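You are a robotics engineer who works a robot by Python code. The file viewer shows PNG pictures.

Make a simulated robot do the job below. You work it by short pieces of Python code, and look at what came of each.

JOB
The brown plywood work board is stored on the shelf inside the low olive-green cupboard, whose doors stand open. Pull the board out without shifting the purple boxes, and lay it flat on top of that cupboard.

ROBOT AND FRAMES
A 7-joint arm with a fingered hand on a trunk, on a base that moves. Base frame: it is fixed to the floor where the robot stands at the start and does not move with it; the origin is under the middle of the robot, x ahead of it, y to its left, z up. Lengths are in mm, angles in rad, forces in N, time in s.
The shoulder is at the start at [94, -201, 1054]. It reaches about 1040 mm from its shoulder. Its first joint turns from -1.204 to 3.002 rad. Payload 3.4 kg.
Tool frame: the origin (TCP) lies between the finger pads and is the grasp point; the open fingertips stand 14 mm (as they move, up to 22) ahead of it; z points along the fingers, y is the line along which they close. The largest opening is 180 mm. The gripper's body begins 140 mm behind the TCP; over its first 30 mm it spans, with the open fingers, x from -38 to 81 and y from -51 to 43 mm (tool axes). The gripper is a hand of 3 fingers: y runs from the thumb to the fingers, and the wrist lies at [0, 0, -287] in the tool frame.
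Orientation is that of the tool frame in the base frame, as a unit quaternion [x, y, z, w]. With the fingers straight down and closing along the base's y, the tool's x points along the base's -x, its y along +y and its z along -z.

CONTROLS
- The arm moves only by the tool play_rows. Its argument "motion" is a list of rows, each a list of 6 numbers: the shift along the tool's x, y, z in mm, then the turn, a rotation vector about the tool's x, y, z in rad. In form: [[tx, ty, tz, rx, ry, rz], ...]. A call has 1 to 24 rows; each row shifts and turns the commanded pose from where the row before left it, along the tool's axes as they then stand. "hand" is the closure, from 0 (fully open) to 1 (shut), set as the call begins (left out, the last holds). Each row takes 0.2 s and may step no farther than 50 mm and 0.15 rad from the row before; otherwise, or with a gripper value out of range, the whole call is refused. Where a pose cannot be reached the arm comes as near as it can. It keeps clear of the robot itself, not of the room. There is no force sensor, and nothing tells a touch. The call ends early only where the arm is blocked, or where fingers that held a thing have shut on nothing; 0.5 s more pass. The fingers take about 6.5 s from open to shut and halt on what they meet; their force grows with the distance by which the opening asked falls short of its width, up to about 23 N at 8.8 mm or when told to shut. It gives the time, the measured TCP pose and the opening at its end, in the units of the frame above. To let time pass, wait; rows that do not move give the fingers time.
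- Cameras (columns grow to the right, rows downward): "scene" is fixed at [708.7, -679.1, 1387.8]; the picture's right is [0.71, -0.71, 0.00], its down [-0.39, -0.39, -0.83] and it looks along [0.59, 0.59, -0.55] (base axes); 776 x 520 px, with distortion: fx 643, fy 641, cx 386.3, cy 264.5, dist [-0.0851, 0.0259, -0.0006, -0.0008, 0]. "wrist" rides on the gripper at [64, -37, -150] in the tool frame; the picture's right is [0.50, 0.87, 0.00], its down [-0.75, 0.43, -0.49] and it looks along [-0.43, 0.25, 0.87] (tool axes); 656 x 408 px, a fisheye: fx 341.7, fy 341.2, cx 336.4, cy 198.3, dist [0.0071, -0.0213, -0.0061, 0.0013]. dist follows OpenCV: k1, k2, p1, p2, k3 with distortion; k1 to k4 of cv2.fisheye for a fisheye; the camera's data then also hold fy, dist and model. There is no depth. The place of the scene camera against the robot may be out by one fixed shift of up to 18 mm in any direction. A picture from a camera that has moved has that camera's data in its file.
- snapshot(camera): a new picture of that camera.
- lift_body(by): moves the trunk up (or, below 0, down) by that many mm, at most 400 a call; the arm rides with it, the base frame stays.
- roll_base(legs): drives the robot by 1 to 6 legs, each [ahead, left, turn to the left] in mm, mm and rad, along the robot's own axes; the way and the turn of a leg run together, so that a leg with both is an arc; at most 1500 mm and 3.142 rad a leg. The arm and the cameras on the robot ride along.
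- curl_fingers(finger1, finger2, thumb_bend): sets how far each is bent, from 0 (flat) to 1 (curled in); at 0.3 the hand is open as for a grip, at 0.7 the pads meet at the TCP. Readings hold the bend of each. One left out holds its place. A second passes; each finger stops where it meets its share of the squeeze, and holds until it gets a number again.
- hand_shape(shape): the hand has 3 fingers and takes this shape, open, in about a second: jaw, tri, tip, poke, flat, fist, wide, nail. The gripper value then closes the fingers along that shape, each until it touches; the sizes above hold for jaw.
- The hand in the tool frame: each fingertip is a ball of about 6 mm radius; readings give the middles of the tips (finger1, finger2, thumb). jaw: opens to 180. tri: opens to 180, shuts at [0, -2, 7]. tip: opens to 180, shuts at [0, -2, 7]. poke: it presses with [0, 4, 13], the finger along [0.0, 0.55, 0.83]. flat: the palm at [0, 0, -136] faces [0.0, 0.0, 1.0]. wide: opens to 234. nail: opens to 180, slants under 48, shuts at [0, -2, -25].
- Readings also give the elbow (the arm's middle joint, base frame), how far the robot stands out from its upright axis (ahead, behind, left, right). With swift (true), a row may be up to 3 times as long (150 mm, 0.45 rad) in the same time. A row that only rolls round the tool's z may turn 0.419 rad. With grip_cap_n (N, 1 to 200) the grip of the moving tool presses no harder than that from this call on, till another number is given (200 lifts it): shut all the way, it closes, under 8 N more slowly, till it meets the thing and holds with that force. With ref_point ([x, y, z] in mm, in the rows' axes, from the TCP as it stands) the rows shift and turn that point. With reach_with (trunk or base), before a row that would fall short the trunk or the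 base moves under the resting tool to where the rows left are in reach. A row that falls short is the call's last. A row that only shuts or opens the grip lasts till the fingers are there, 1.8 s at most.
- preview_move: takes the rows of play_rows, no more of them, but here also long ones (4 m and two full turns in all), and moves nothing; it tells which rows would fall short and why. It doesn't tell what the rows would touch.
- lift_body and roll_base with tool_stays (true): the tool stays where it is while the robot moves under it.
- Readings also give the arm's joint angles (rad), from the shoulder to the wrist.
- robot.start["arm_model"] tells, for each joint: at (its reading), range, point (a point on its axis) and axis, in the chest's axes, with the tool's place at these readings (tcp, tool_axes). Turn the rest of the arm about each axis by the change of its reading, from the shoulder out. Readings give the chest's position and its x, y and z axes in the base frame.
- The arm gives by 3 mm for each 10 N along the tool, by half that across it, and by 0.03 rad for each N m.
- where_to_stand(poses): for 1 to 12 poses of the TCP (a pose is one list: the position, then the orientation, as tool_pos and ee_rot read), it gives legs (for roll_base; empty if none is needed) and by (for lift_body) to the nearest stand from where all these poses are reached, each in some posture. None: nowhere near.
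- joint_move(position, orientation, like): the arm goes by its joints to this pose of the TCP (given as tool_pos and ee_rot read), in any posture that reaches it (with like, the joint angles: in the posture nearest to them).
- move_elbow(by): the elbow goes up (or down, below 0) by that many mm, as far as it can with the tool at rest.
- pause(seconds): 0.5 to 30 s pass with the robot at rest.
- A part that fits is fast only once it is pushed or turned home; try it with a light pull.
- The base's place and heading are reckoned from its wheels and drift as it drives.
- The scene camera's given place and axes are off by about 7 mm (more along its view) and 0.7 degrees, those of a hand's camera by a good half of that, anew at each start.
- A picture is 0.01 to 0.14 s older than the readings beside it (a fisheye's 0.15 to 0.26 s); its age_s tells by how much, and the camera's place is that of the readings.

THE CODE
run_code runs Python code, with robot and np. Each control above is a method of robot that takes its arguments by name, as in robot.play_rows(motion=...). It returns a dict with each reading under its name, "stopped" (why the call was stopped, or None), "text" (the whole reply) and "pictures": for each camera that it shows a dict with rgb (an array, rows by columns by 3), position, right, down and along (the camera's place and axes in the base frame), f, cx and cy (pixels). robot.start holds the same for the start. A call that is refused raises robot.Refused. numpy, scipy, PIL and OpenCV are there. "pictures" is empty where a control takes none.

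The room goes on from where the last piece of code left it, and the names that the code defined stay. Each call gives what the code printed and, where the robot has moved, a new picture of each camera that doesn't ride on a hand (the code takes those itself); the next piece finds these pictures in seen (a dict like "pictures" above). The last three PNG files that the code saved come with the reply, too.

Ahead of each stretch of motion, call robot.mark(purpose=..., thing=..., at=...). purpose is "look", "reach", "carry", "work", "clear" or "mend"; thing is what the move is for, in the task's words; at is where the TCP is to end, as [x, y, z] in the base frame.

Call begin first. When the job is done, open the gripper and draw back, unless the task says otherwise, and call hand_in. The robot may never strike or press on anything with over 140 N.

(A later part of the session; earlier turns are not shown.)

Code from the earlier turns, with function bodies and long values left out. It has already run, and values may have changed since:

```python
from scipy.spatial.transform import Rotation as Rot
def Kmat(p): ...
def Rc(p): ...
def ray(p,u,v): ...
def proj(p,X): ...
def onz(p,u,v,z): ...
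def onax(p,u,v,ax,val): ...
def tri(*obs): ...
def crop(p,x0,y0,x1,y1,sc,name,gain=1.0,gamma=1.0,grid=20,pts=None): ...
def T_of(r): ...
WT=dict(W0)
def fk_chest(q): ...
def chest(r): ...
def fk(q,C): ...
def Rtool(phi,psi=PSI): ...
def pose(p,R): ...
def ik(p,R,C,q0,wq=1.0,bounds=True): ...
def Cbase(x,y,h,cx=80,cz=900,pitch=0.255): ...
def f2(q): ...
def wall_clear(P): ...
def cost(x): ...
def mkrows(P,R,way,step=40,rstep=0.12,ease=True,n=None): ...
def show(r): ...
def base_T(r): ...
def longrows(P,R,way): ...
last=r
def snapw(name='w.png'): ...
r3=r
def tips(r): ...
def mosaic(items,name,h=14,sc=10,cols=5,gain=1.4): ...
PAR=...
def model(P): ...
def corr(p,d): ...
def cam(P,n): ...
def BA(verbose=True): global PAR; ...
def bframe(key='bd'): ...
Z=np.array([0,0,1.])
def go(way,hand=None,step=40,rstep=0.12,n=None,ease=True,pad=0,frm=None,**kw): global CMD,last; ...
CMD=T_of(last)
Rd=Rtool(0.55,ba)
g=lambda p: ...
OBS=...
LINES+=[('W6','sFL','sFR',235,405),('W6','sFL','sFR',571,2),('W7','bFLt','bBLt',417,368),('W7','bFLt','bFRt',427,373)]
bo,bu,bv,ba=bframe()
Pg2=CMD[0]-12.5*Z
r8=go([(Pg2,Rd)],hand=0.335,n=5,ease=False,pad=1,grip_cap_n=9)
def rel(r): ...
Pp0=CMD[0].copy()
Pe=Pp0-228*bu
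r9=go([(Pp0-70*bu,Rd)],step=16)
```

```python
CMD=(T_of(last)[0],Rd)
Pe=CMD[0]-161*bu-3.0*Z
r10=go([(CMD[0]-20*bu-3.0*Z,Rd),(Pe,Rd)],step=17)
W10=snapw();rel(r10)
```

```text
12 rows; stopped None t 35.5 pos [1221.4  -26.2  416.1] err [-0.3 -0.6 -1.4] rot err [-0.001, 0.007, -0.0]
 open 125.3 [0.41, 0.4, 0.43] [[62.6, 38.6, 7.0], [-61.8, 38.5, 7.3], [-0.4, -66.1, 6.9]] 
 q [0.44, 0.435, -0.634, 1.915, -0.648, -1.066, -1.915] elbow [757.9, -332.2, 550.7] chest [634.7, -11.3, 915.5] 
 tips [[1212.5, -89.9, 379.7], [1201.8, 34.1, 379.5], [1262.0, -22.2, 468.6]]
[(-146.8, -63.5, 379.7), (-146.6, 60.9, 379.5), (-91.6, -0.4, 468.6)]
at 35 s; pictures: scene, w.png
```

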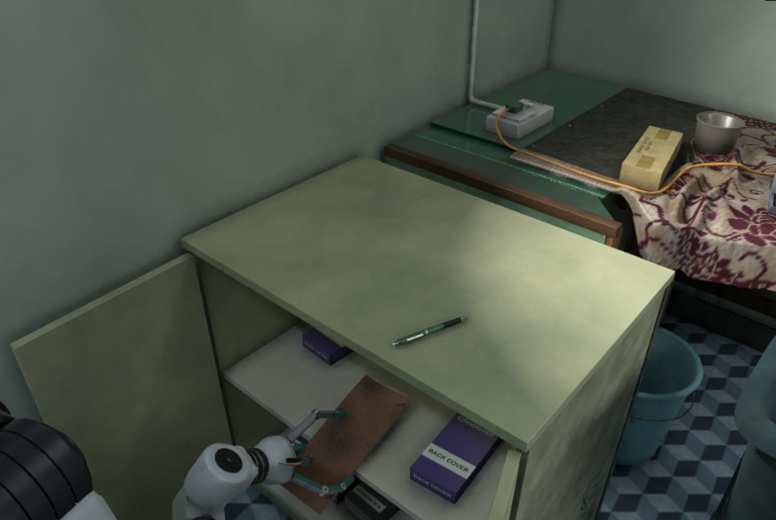

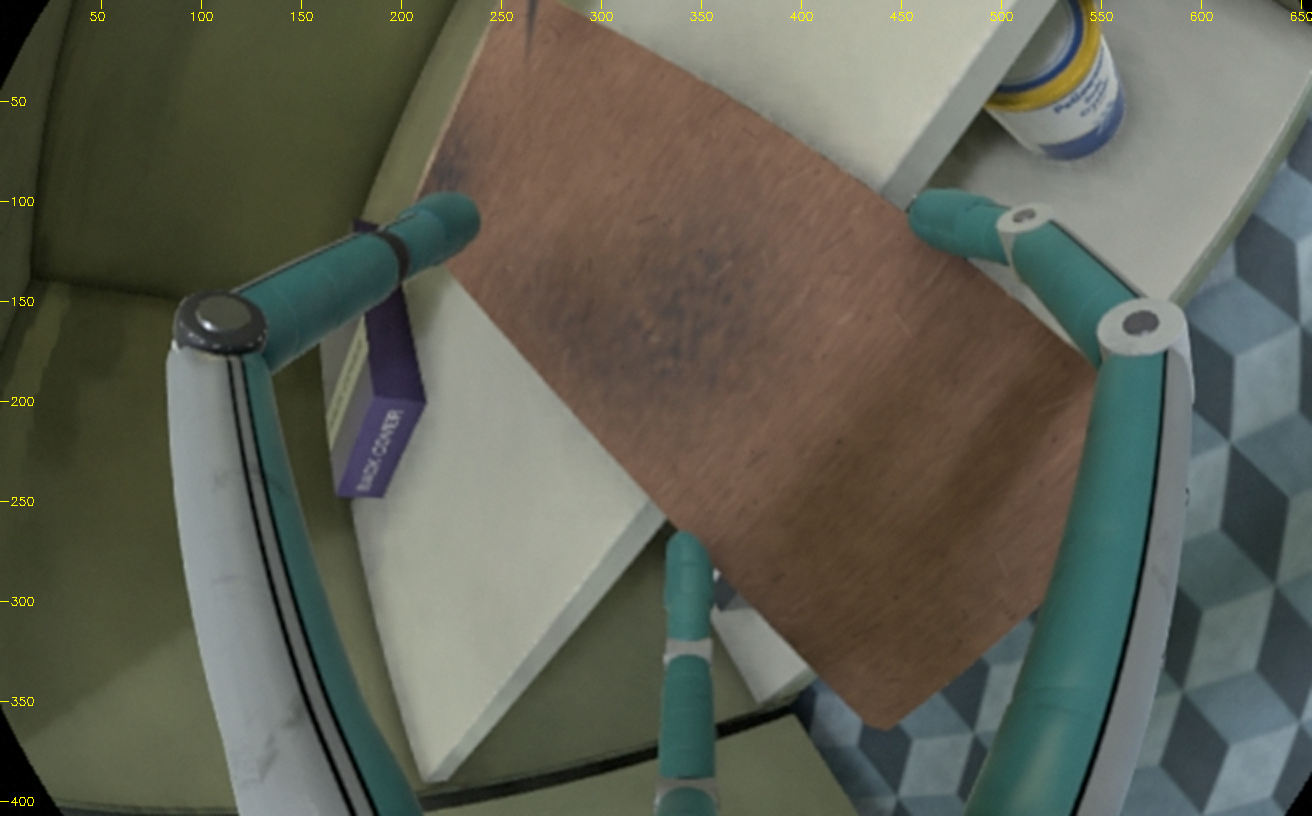

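```python
CMD=(T_of(last)[0],Rd)
robot.mark(purpose='mend',thing='brown plywood work board',at=[float(v) for v in CMD[0]+7.5*Z])
r11=go([(CMD[0]+7.5*Z+1*bu,Rd)],n=3)
W11=snapw();rel(r11)
```

```text
3 rows; stopped None t 36.8 pos [1220.   -26.4  422.5] err [-2.4 -0.3 -1.1] rot err [0.0, 0.011, -0.001]
 open 125.4 [0.41, 0.41, 0.43] [[61.1, 38.7, 7.3], [-61.8, 37.8, 6.8], [-0.4, -66.1, 6.9]] 
 q [0.443, 0.438, -0.634, 1.932, -0.632, -1.08, -1.93] elbow [762.0, -330.3, 548.9] chest [635.0, -11.3, 915.5] 
 tips [[1211.0, -88.5, 385.8], [1200.3, 33.9, 387.0], [1260.8, -22.5, 474.8]]
[(-148.2, -62.0, 385.8), (-148.2, 60.9, 387.0), (-92.8, -0.6, 474.8)]
at 37 s; pictures: scene, w.png
```

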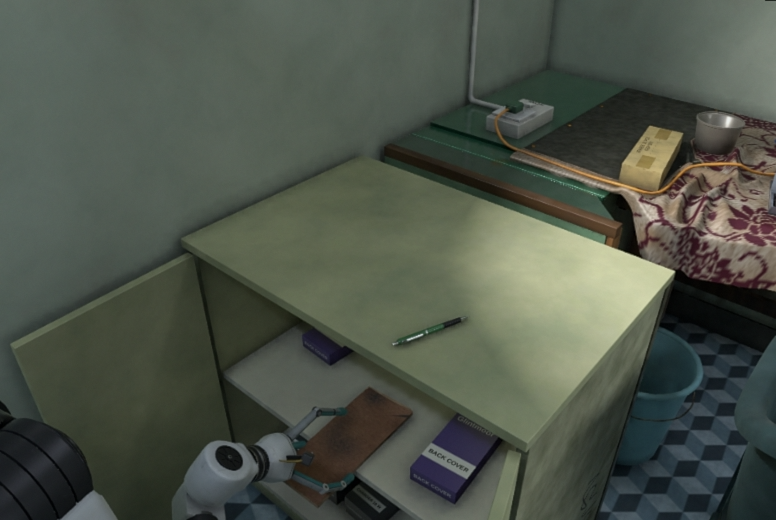

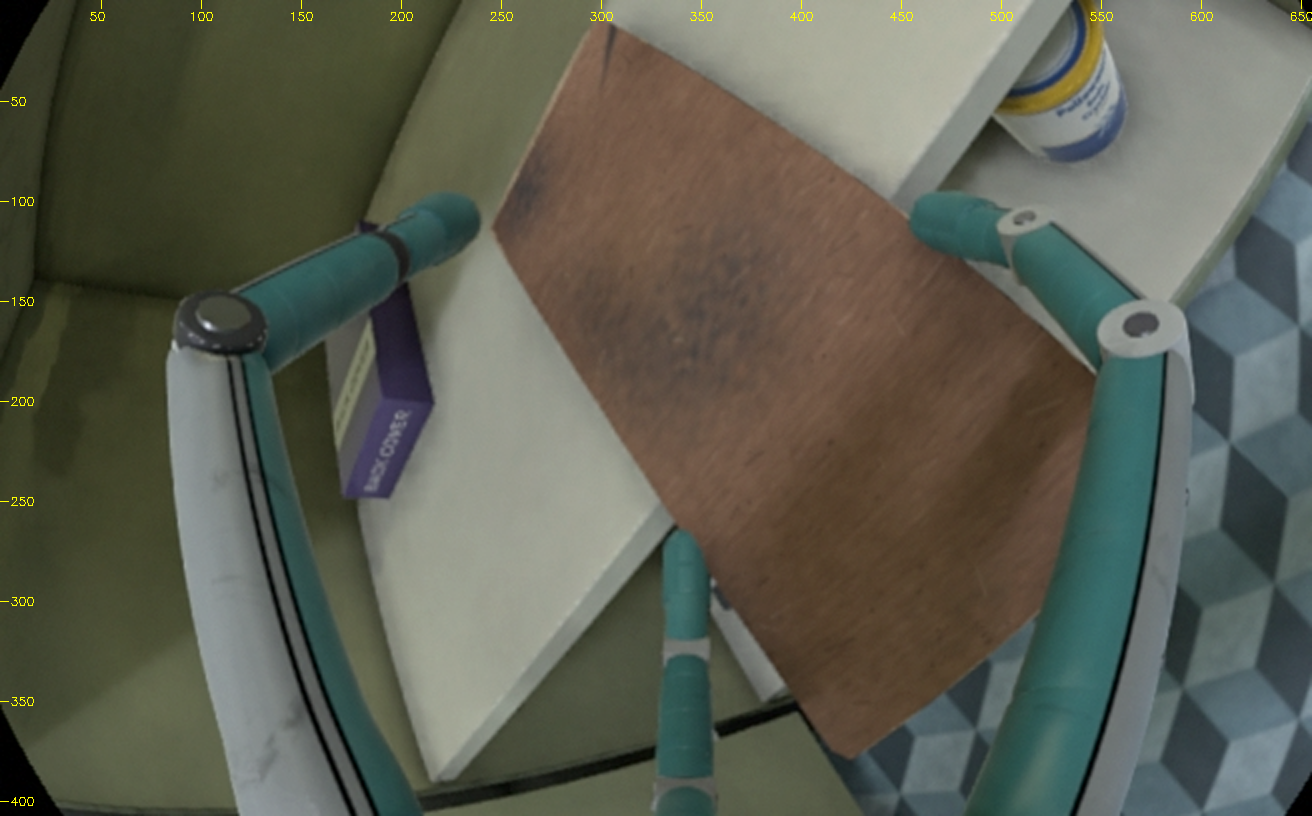

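```python
S11=seen['scene'];cS=cam(PAR,'S');c11=corr(W11,PAR['dW'])
co=np.r_[PAR['cup'][:2],0];cu=np.array([np.cos(PAR['cup'][2]),np.sin(PAR['cup'][2]),0]);cv=np.array([-cu[1],cu[0],0])
def cup(X): X=np.array(X);return np.array([(X-co)@cu,(X-co)@cv,X[...,2]]).T
print('wrist',[cup(onz(c11,*q,387)) for q in[(301,8),(245.5,114),(422,382)]],'edge',[cup(onz(c11,*q,377.6)) for q in[(446,98),(329,249)]])
print('scene',[cup(onz(cS,*q,387)) for q in[(369,387),(412,411),(320,506)]])
c3=cam(PAR,'W3');P3,R3=T_of(r3)
for n,a,b in[('f1 knuckle',(267.3,471),(564,160.5)),('f1 dip',(293,472),(530,97)),('th knuckle',(256.5,392.5),(117,158))]:
    X,e=tri((cS,*a),(c3,*b));print(n,R3.T@(X-P3),e)
wt=corr(WT,PAR['dW'])
for r_,k,d in[(96,(117,158),(160,104)),(85,(107,156),(172,110)),(66,(112,156),(195,122)),(37,(141,160),(238,142))]:
    print(r_,onax(wt,*k,0,8),onax(wt,*d,0,6))
crop(S11,230,375,430,520,6,'a.png',1.5,0.8,grid=10)
```

```text
wrist [array([193. , -41.1, 387. ]), array([188.3,  82.8, 387. ]), array([-108.9,   63. ,  387. ])] edge [array([  1. , -49. , 377.6]), array([  2.5,  79.8, 377.6])]
scene [array([177.2,  77.6, 387. ]), array([183.8, -38.2, 387. ]), array([-105.8,  -59.6,  387. ])]
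f1 knuckle [ 69.5  32.1 -78.6] [0.3515192066028004, 0.3515192066028352]
f1 dip [ 83.4  40.3 -30.6] [0.6053708758150843, 0.6053708758149606]
th knuckle [  6.  -78.1 -80.3] [0.5764345363317025, 0.5764345363315301]
96 [  8.  -75.9 -81.2] [  6.  -85.5 -35.1]
85 [  8.  -78.6 -82.6] [  6.  -79.7 -35.1]
66 [  8.  -77.5 -81.5] [  6.  -68.8 -35.6]
37 [  8.  -70.2 -76.7] [  6.  -50.1 -34.5]
at 37 s; pictures: a.png
```

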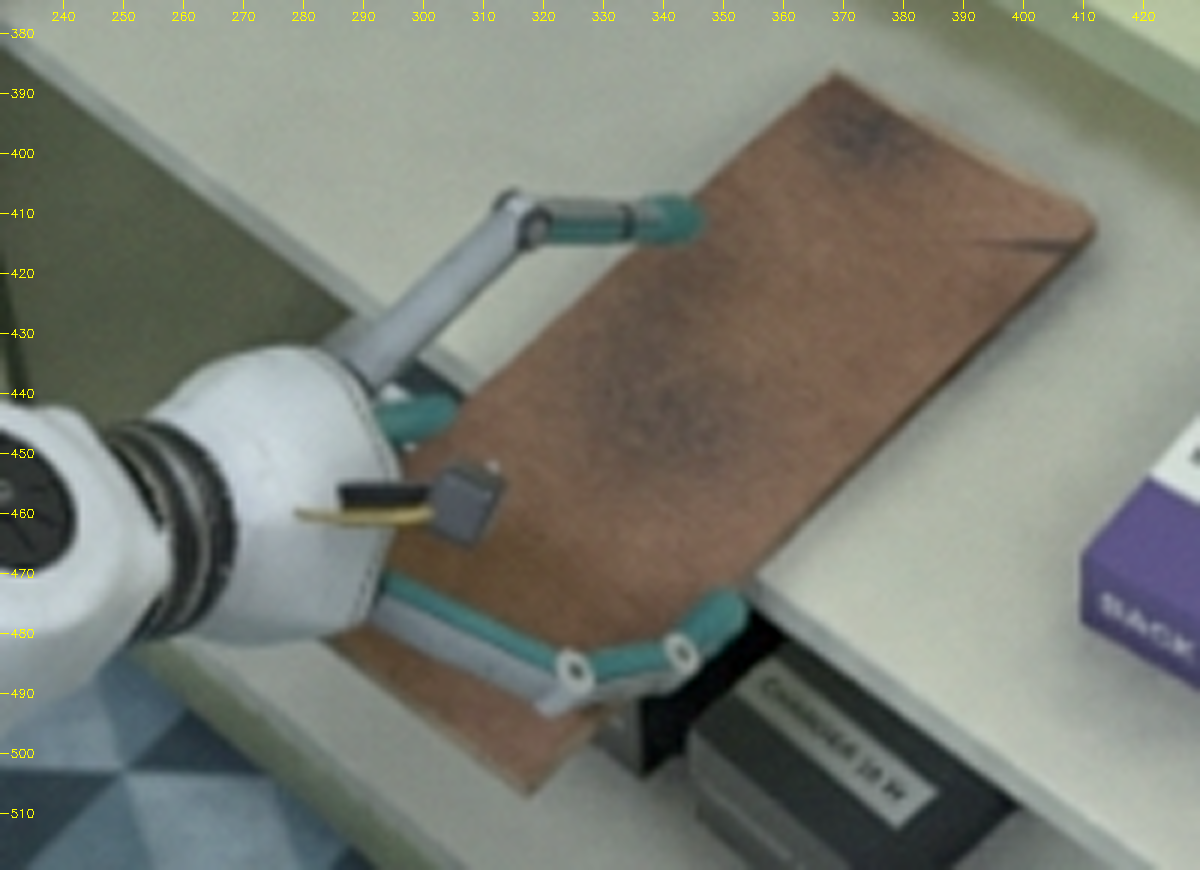

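```python
def fingerpts(r):
    rr=[6,37,66,85,96];kr=np.interp(r,rr,[58,71,78,79,77]);kz=np.interp(r,rr,[-68,-76,-81,-82,-81]);dr=np.interp(r,rr,[29,50,69,80,86]);dz=np.interp(r,rr,[-30,-34,-35,-35,-35])
    ch=np.array([[25,-140],[kr,kz],[dr,dz],[r,7]]);rad=[9,9.5,7.5,7];out=[]
    for d in([.866,.5],[-.866,.5],[0,-1]):
        for i in range(3):
            for t in np.linspace(0,1,10):
                a=ch[i]*(1-t)+ch[i+1]*t;out.append([a[0]*d[0],a[0]*d[1],a[1],rad[i]*(1-t)+rad[i+1]*t])
    return np.array(out)
def boxdist(X,o,u,v,lo,hi):
    L=np.stack([(X-o)@u,(X-o)@v,X[:,2]],1);return np.linalg.norm(np.maximum(np.maximum(lo-L,L-hi),0),axis=1)
ba2=0.089;bu2=np.array([np.cos(ba2),np.sin(ba2),0]);bv2=np.array([-bu2[1],bu2[0],0])
tm=tips(last)[:2].mean(0);bo2=tm-bu2*((tm-co)@cu+108);bo2[2]=0;print(bo2,cup(bo2))
def clear(P,R,r):
    F=fingerpts(r);X=P+F[:,:3]@R.T
    return (boxdist(X,bo2,bu2,bv2,np.array([0,-57.3,377.6]),np.array([279,57.3,387]))-F[:,3]).min(),(boxdist(X,co,cu,cv,np.array([0,-367,361]),np.array([480,367,377.6]))-F[:,3]).min()
CMD=T_of(last)
wayR=[(bo2+40*bu2+420*Z,Rtool(0.42,ba2)),(bo2+20*bu2+398*Z,Rtool(0.2,ba2)),(bo2+32*bu2+384*Z,Rtool(0.05,ba2))]
rows=[[0.]*6]*4+mkrows(*CMD,wayR,25,0.07)
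P,R=CMD
for i,x in enumerate(rows):
    P=P+R@x[:3];R=R@Rot.from_rotvec(x[3:]).as_matrix();r_=min(96,66+14*0.2*(i+1));print(i,cup(P),round(r_),np.array(clear(P,R,r_)))
Pk=bo2+87*bu2+382.5*Z
for r_ in(96,70,40,20,15): print(r_,np.array(clear(Pk,Rtool(0.0,ba2),r_)))
more=[(Pk,Rtool(0,ba2)),(Pk+60*Z-20*bu2,Rtool(-0.1,ba2)),(Pk+90*Z-225*bu2,Rtool(-0.1,ba2))]
print(robot.preview_move(motion=longrows(*CMD,wayR+more))['text'])
q=last['joint angles']
for p_,R_ in wayR+more:
    q,e=ik(p_,R_,chest(last),q);print(f2(q),round(e,1),fk(q,chest(last))[2][3])
```

```text
[1122.2  -34.7    0. ] [-108.     6.3    0. ]
0 [ -9.8   9.  422.5] 69 [-3.7 16.6]
1 [ -9.8   9.  422.5] 72 [-2.4 16.6]
2 [ -9.8   9.  422.5] 74 [-0.2 16.7]
3 [ -9.8   9.  422.5] 77 [ 2.2 16.9]
4 [-20.4   8.8 422.4] 80 [ 4.4 26.6]
5 [-41.5   8.3 421.9] 83 [ 6.2 46.1]
6 [-62.8   7.7 420.7] 86 [ 7.4 65.5]
7 [-73.5   7.4 418.1] 88 [ 8.2 74. ]
8 [-81.4   7.2 411.7] 91 [10.9 79.4]
9 [-86.6   7.  403.7] 94 [16.7 82. ]
10 [-87.9   7.  396.7] 96 [22.9 81.2]
11 [-84.5   7.1 390.6] 96 [26.9 75.9]
12 [-79.2   7.2 386.1] 96 [29.9 69.7]
13 [-76.    7.3 384. ] 96 [31.4 66.2]
96 [19.1 21.8]
70 [19.5 11.1]
40 [8.1 5.9]
20 [-1.9  6.5]
15 [-4.4  6.6]
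every row is in reach
fingertips at the last pose, as now bent (base frame): [[1002.0, -106.0, 433.0], [991.0, 16.0, 433.0], [985.0, -46.0, 536.0]]
[0.3, 0.47, -0.69, 1.91, -0.97, -1.02, -1.67] 0.0 [ 715.4 -359.8  557.6]
[0.29, 0.48, -0.74, 1.68, -1.4, -1.01, -1.23] 0.0 [ 711.4 -364.2  559.8]
[0.35, 0.45, -0.76, 1.47, -1.63, -1.06, -0.98] 0.0 [ 727.6 -347.   552. ]
[0.46, 0.42, -0.73, 1.33, -1.67, -1.01, -0.89] 0.0 [ 761.1 -325.3  546.1]
[0.42, 0.47, -0.73, 1.48, -1.71, -1.08, -0.95] 0.0 [ 751.6 -345.2  552.8]
[0.1, 0.52, -0.9, 1.74, -1.86, -1.37, -1.04] 0.0 [ 654.  -397.5  584. ]
at 37 s; pictures: scene
```

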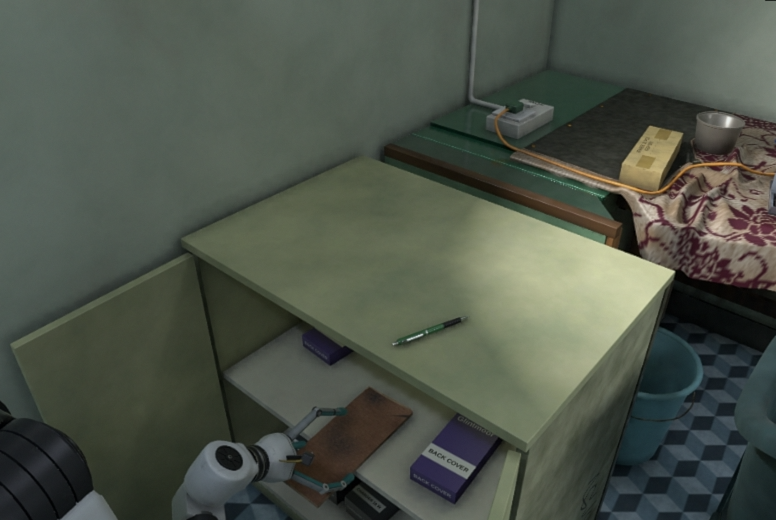

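```python
robot.mark(purpose='reach',thing='brown plywood work board',at=[float(v) for v in Pk])
r=robot.play_rows(motion=[[0.]*6],hand=0.06);last=r;print(r['clock'],r['fingertips'],r['stopped'],r['tool_pos'])
if min(abs(r['fingertips'][0][0]),abs(r['fingertips'][1][0]))>70:
    CMD=T_of(last)
    wayR=[(bo2+52*bu2+420*Z,Rtool(0.42,ba2)),(bo2+34*bu2+398*Z,Rtool(0.2,ba2)),(bo2+45*bu2+385*Z,Rtool(0.06,ba2)),(bo2+65*bu2+383*Z,Rtool(0.0,ba2))]
    r12=go(wayR,step=25,rstep=0.07)
    W12=snapw()
```

```text
38.3 [[64.3, 47.9, 10.4], [-63.1, 48.5, 8.9], [-0.1, -91.3, 7.0]] None [1220.9, -25.7, 421.0]
at 38 s; pictures: scene
```

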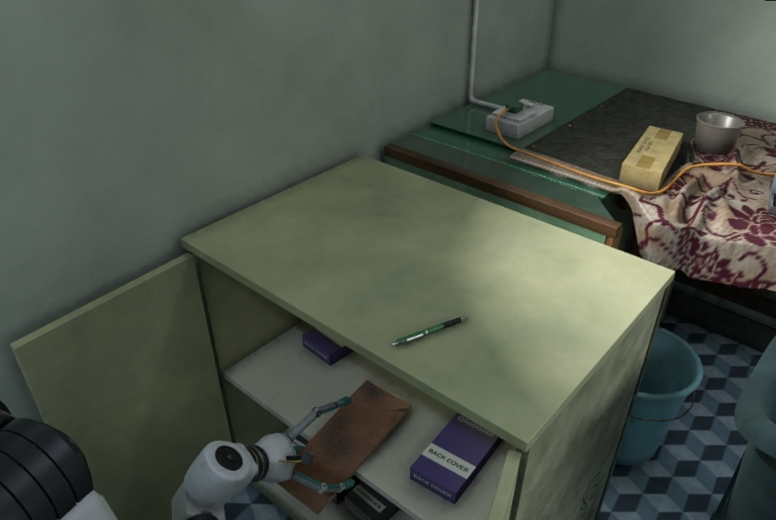

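```python
print(last['text'])
W12=snapw()
crop(seen['scene'],230,375,430,520,6,'a.png',1.5,0.8,grid=10)
```

```text
clock: 38.3
tool_pos: [1220.9, -25.7, 421.0]
ee_rot: [0.645, -0.592, 0.326, -0.357]
opening: 168.5
shape: jaw
bend: [0.37, 0.37, 0.32]
fingertips: [[64.3, 47.9, 10.4], [-63.1, 48.5, 8.9], [-0.1, -91.3, 7.0]]
joint angles: [0.443, 0.436, -0.634, 1.93, -0.632, -1.082, -1.929]
elbow: [759.2, -333.3, 549.7]
joints allow a turn about the tool's z of: [1.92, -2.269]
trunk travel left (down, up): [-24.0, 518.0]
robot x, y, heading: [487.9, -61.9, 0.349]
stands out: [765.0, 276.0, 259.0, 429.0]
chest position: [635.1, -11.2, 915.5]
chest axes: [[0.8036, 0.298, -0.5152], [-0.3459, 0.9383, 0.0033], [0.4844, 0.1755, 0.8571]]
at 38 s; pictures: w.png, a.png
```

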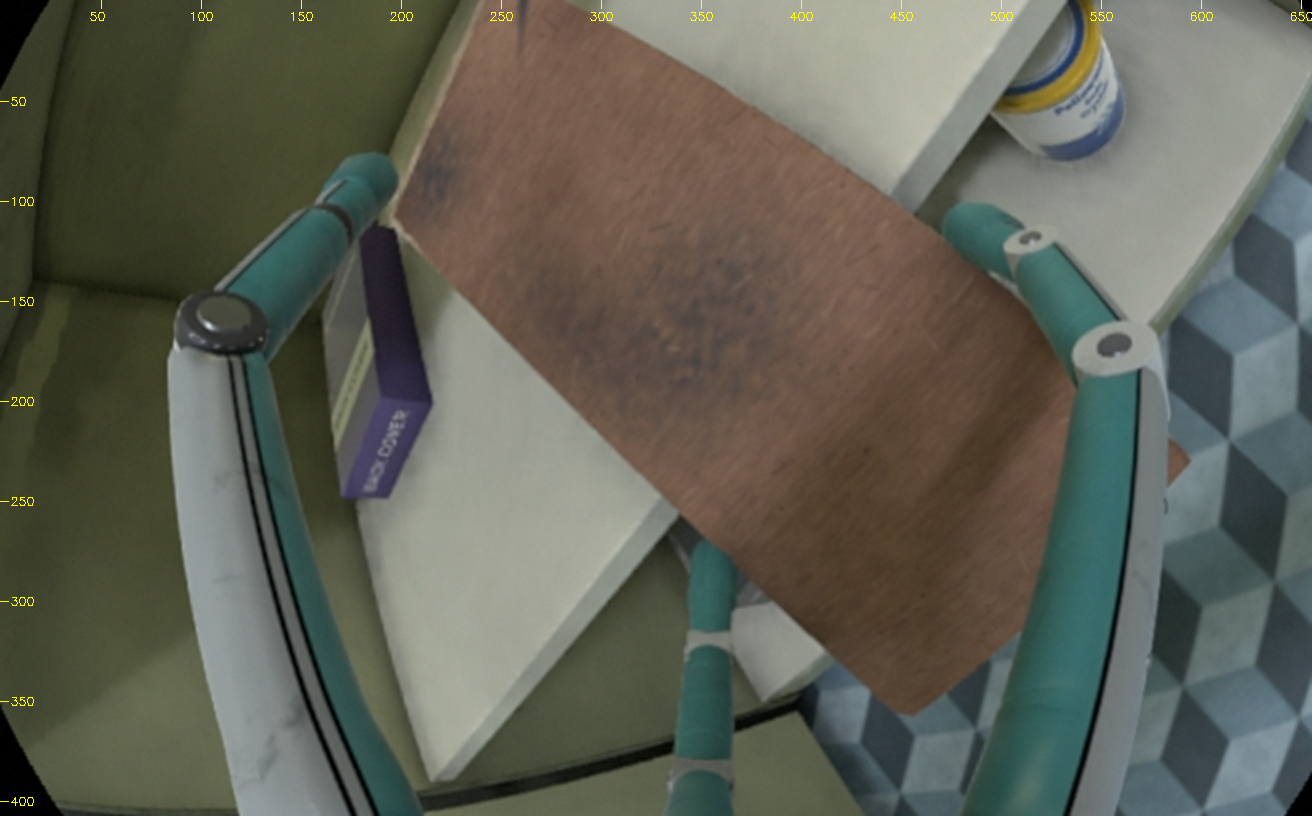

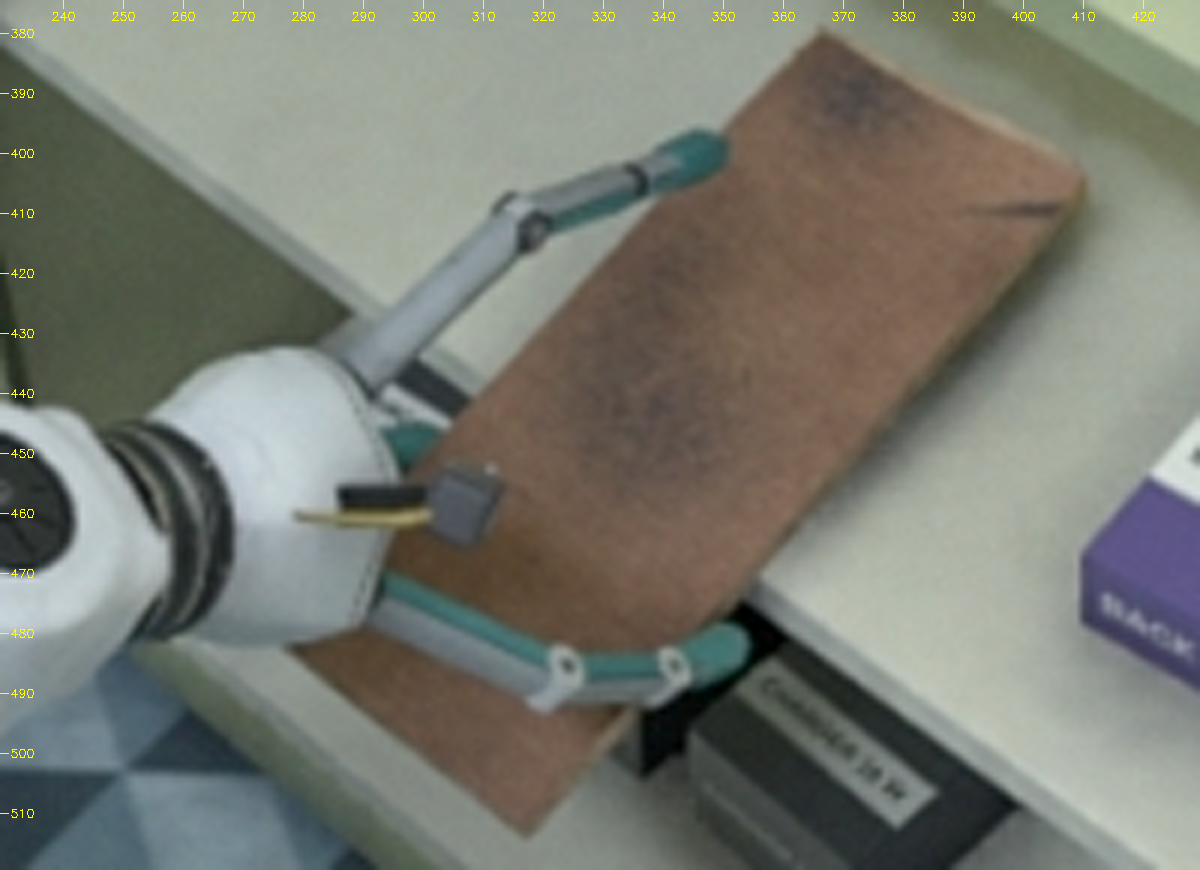

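```python
CMD=T_of(last)
robot.mark(purpose='mend',thing='brown plywood work board',at=[float(v) for v in CMD[0]+11*Z])
r=go([(CMD[0]+11*Z+3*bu2,CMD[1])],n=3)
W13=snapw()
```

```text
3 rows; stopped None t 39.6 pos [1223.9  -25.3  431.5] err [ 0.   0.1 -0.5] rot err [0.001, -0.001, 0.001]
 open 169.5 [0.32, 0.33, 0.32] [[78.5, 44.5, 7.1], [-78.6, 46.8, 6.3], [-0.1, -91.3, 7.0]] 
 q [0.454, 0.44, -0.632, 1.953, -0.614, -1.105, -1.95] elbow [763.4, -331.2, 551.5] chest [634.9, -13.1, 917.7] 
 tips [[1213.2, -104.9, 389.8], [1197.6, 51.4, 388.8], [1278.2, -20.7, 505.1]]
at 40 s; pictures: scene, w.png
```

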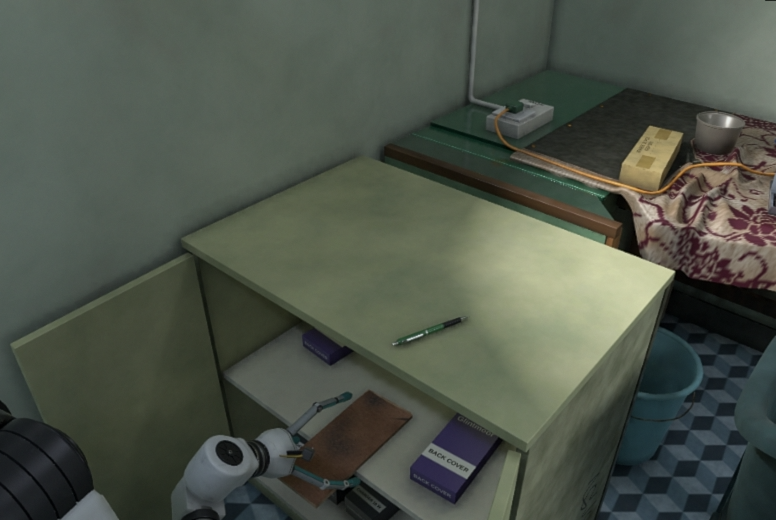

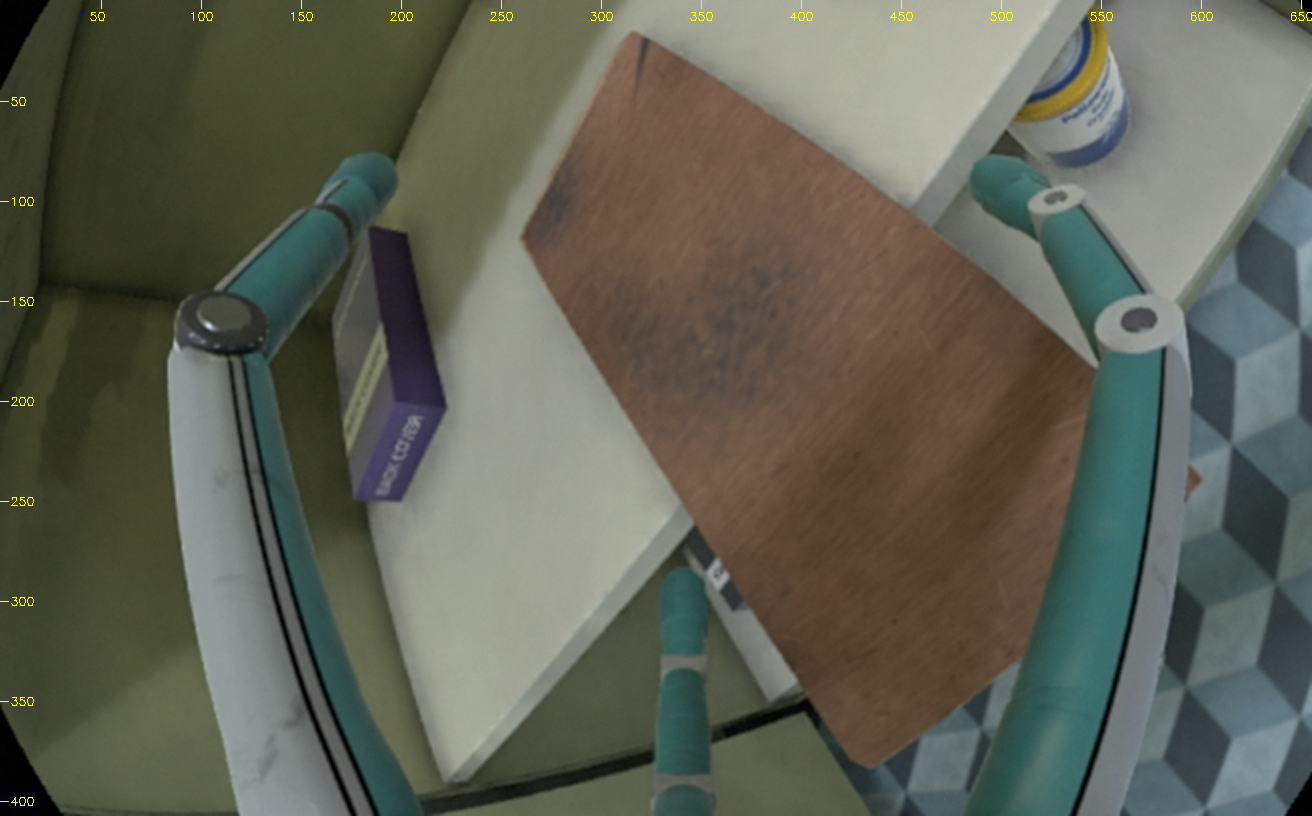

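```python
c13=corr(W13,PAR['dW']);S13=seen['scene']
cs=[onz(c13,*q,387) for q in[(315,14),(259.5,118),(430,385.5),(601,240)]]
print('wrist',[cup(c) for c in cs],'edge',[cup(onz(c13,*q,377.6)) for q in[(457,103),(339,252)]])
print('scene',[cup(onz(cS,*q,387)) for q in[(369,390),(412.5,414.5),(318,505.5)]])
crop(S13,230,375,430,520,6,'a.png',1.5,0.8,grid=10)
```

```text
wrist [array([179.9, -43.4, 387. ]), array([174.2,  74.9, 387. ]), array([-110.4,   66.4,  387. ]), array([-109.4,  -51.1,  387. ])] edge [array([  0.8, -50.4, 377.6]), array([  2.4,  79.9, 377.6])]
scene [array([170.4,  71.4, 387. ]), array([176.8, -45.2, 387. ]), array([-107.5,  -56.2,  387. ])]
at 40 s; pictures: a.png
```

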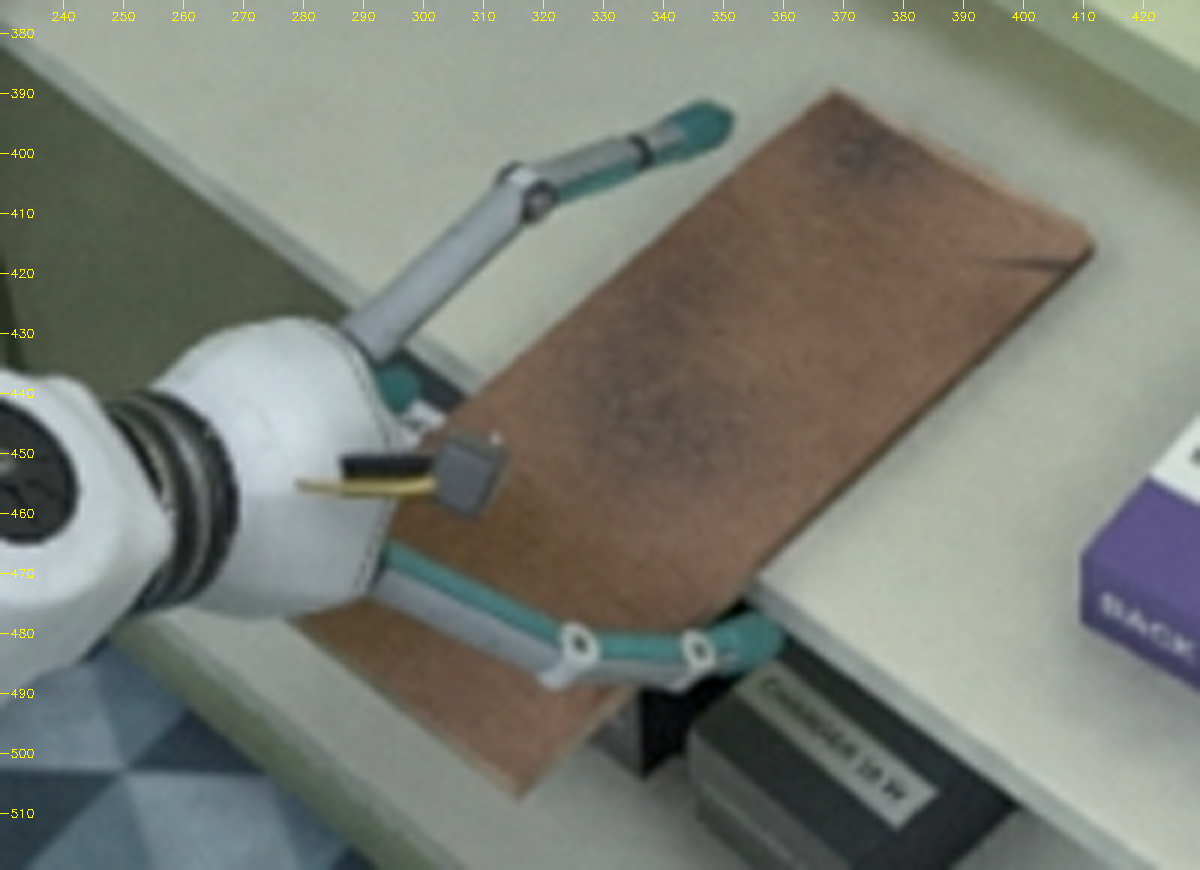

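```python
CMD=T_of(last)
wayR=[(bo2+52*bu2+422*Z,Rtool(0.42,ba2)),(bo2+34*bu2+398*Z,Rtool(0.2,ba2)),(bo2+45*bu2+385*Z,Rtool(0.06,ba2)),(bo2+65*bu2+383*Z,Rtool(0.0,ba2))]
P,R=CMD;cl=[]
for x in mkrows(P,R,wayR,25,0.07):
    P=P+R@x[:3];R=R@Rot.from_rotvec(x[3:]).as_matrix();cl.append(clear(P,R,91))
print(np.array(cl).T)
if np.min(cl)>8:
    robot.mark(purpose='reach',thing='brown plywood work board',at=[float(v) for v in Pk])
    r14=go(wayR,step=25,rstep=0.07)
    W14=snapw()
```

```text
[[13.4 12.5 10.7  8.1  8.3 10.4 15.1 20.5 25.4 26.9 27.4]
 [25.1 41.4 56.8 62.7 66.4 67.9 66.8 62.2 54.4 42.  33.9]]
11 rows; stopped None t 42.3 pos [1187.5  -28.3  382.9] err [ 0.6  0.6 -0.1] rot err [0.0, -0.006, -0.001]
 open 169.5 [0.32, 0.33, 0.32] [[78.5, 44.5, 7.1], [-78.6, 46.8, 6.3], [-0.1, -91.3, 7.0]] 
 q [0.401, 0.414, -0.709, 1.375, -1.717, -1.025, -0.897] elbow [740.1, -327.9, 548.8] chest [634.8, -13.0, 916.9] 
 tips [[1201.7, -105.9, 338.5], [1187.1, 50.6, 336.1], [1193.9, -27.6, 474.2]]
at 42 s; pictures: scene, w.png
```

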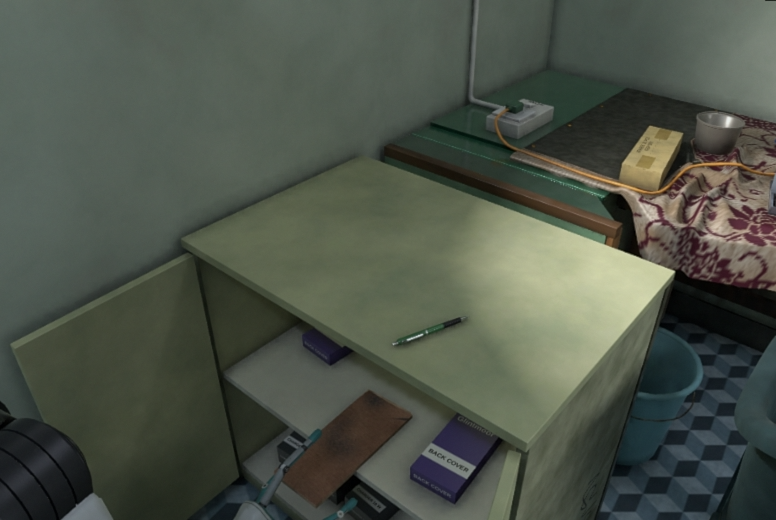

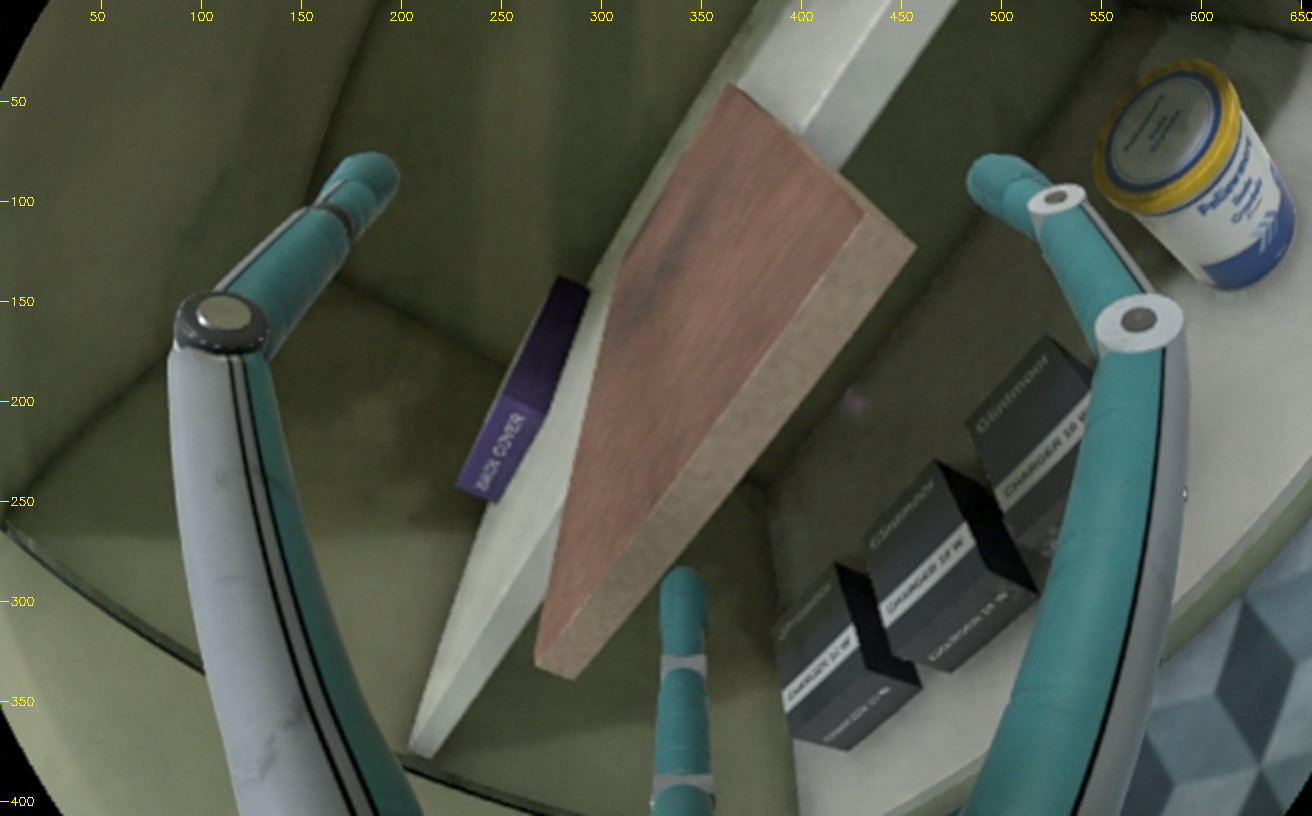

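```python
c14=corr(W14,PAR['dW'])
def onplane(p,u,v,o,n):
    d=ray(p,u,v);return p['position']+d*((o-p['position'])@n)/(d@n)
X=np.array([cup(onplane(c14,*q,bo2,bu2)) for q in[(431.5,105),(458,123),(269,333),(286,340)]]);print(X)
if abs(X[:,2].mean()-382.3)<2.5:
    CMD=T_of(last)
    Pk=bo2+86*bu2+381.5*Z+1*bv2
    r15=go([(Pk,Rtool(0,ba2))],hand=0.75,n=6,pad=6,grip_cap_n=200)
    W15=snapw()
```

```text
[[-106.1  -51.7  389.4]
 [-106.1  -51.7  379.6]
 [-109.6   59.2  388.5]
 [-109.7   59.7  380.2]]
12 rows; stopped None t 44.8 pos [1207.1  -27.5  382. ] err [-0.7 -1.4  0.5] rot err [-0.004, 0.004, -0.003]
 open 43.4 [0.6, 0.6, 0.6] [[24.0, 13.8, 7.1], [-24.9, 13.2, 7.3], [-0.3, -28.4, 8.0]] 
 q [0.436, 0.408, -0.698, 1.347, -1.702, -0.995, -0.901] elbow [749.5, -321.6, 549.3] chest [634.9, -12.9, 916.9] 
 tips [[1216.2, -50.9, 368.3], [1212.2, -2.1, 368.7], [1215.2, -26.4, 410.4]]
at 45 s; pictures: scene, w.png
```

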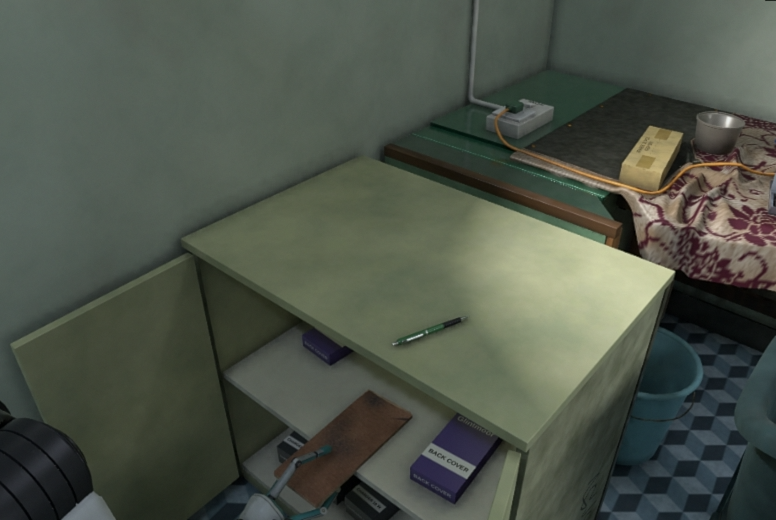

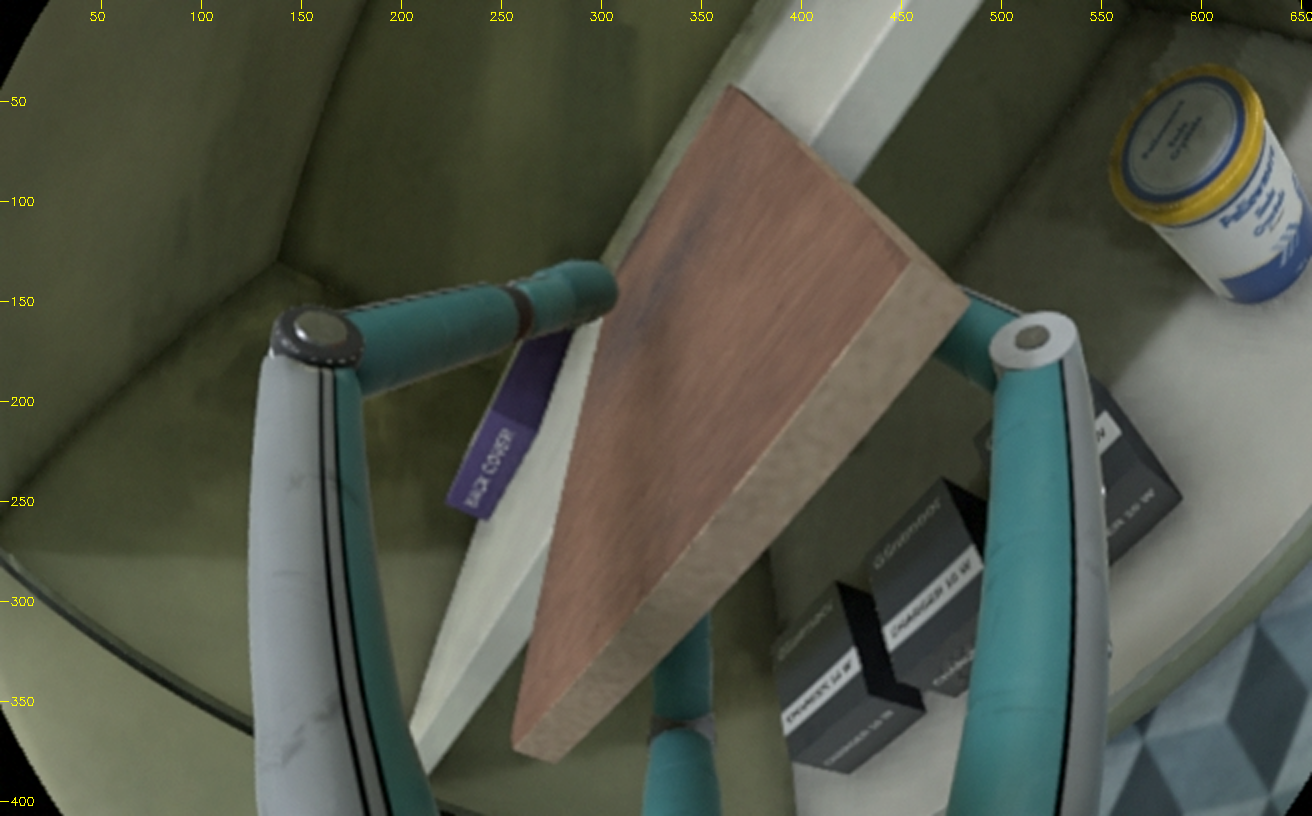

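```python
r=robot.play_rows(motion=[[0.]*6]*2,hand=1.0);last=r;show(r);print(tips(r))
W16=snapw()
```

```text
stopped None
clock 47.2
tool_pos [1207.3, -27.5, 382.2]
ee_rot [0.524, -0.476, 0.479, -0.519]
opening 9.7
bend [0.71, 0.7, 0.67]
fingertips [[1.4, 6.0, 5.5], [-6.1, 6.1, 5.2], [-0.7, -9.4, 6.1]]
joint angles [0.436, 0.408, -0.698, 1.347, -1.702, -0.995, -0.902]
elbow [749.5, -321.6, 549.3]
robot x, y, heading [488.0, -61.9, 0.349]
trunk travel left (down, up) [-24.0, 518.0]
stands out [705.0, 276.0, 259.0, 422.0]
chest position [635.0, -12.9, 916.9]
[[1212.9  -28.5  376.2]
 [1211.9  -21.   376. ]
 [1213.3  -26.2  391.6]]
at 47 s; pictures: scene, w.png
```

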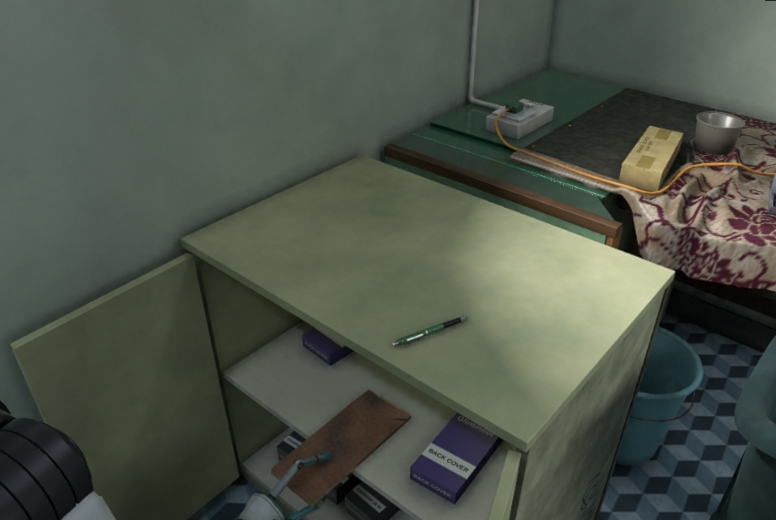

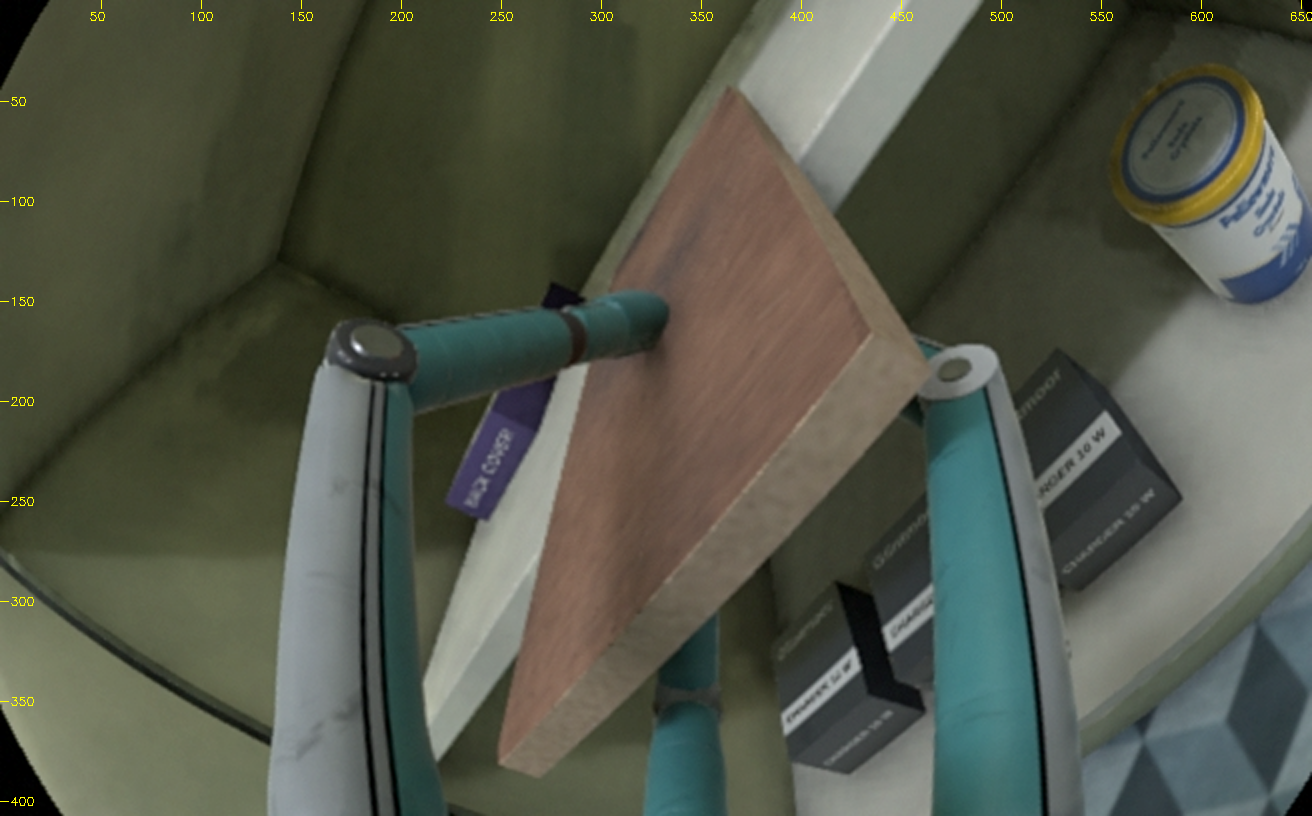

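```python
CMD=T_of(last)
robot.mark(purpose='carry',thing='brown plywood work board',at=[1180,60,742])
r17=go([(CMD[0]+45*Z-10*bu2,Rtool(-0.08,ba2))],step=12)
W17=snapw()
crop(seen['scene'],230,360,430,520,6,'a.png',1.5,0.8,grid=10)
```

```text
6 rows; stopped None t 48.9 pos [1196.8  -28.7  426.9] err [-0.5 -0.3 -0.3] rot err [0.005, 0.005, 0.002]
 open 9.0 [0.71, 0.7, 0.67] [[1.4, 6.0, 5.5], [-6.1, 6.1, 5.2], [-0.7, -9.4, 6.1]] 
 q [0.407, 0.436, -0.691, 1.445, -1.735, -1.038, -0.92] elbow [749.0, -334.9, 554.6] chest [635.1, -12.9, 916.8] 
 tips [[1202.8, -29.5, 421.3], [1201.9, -22.1, 421.2], [1202.1, -27.6, 436.7]]
at 49 s; pictures: scene, w.png, a.png
```

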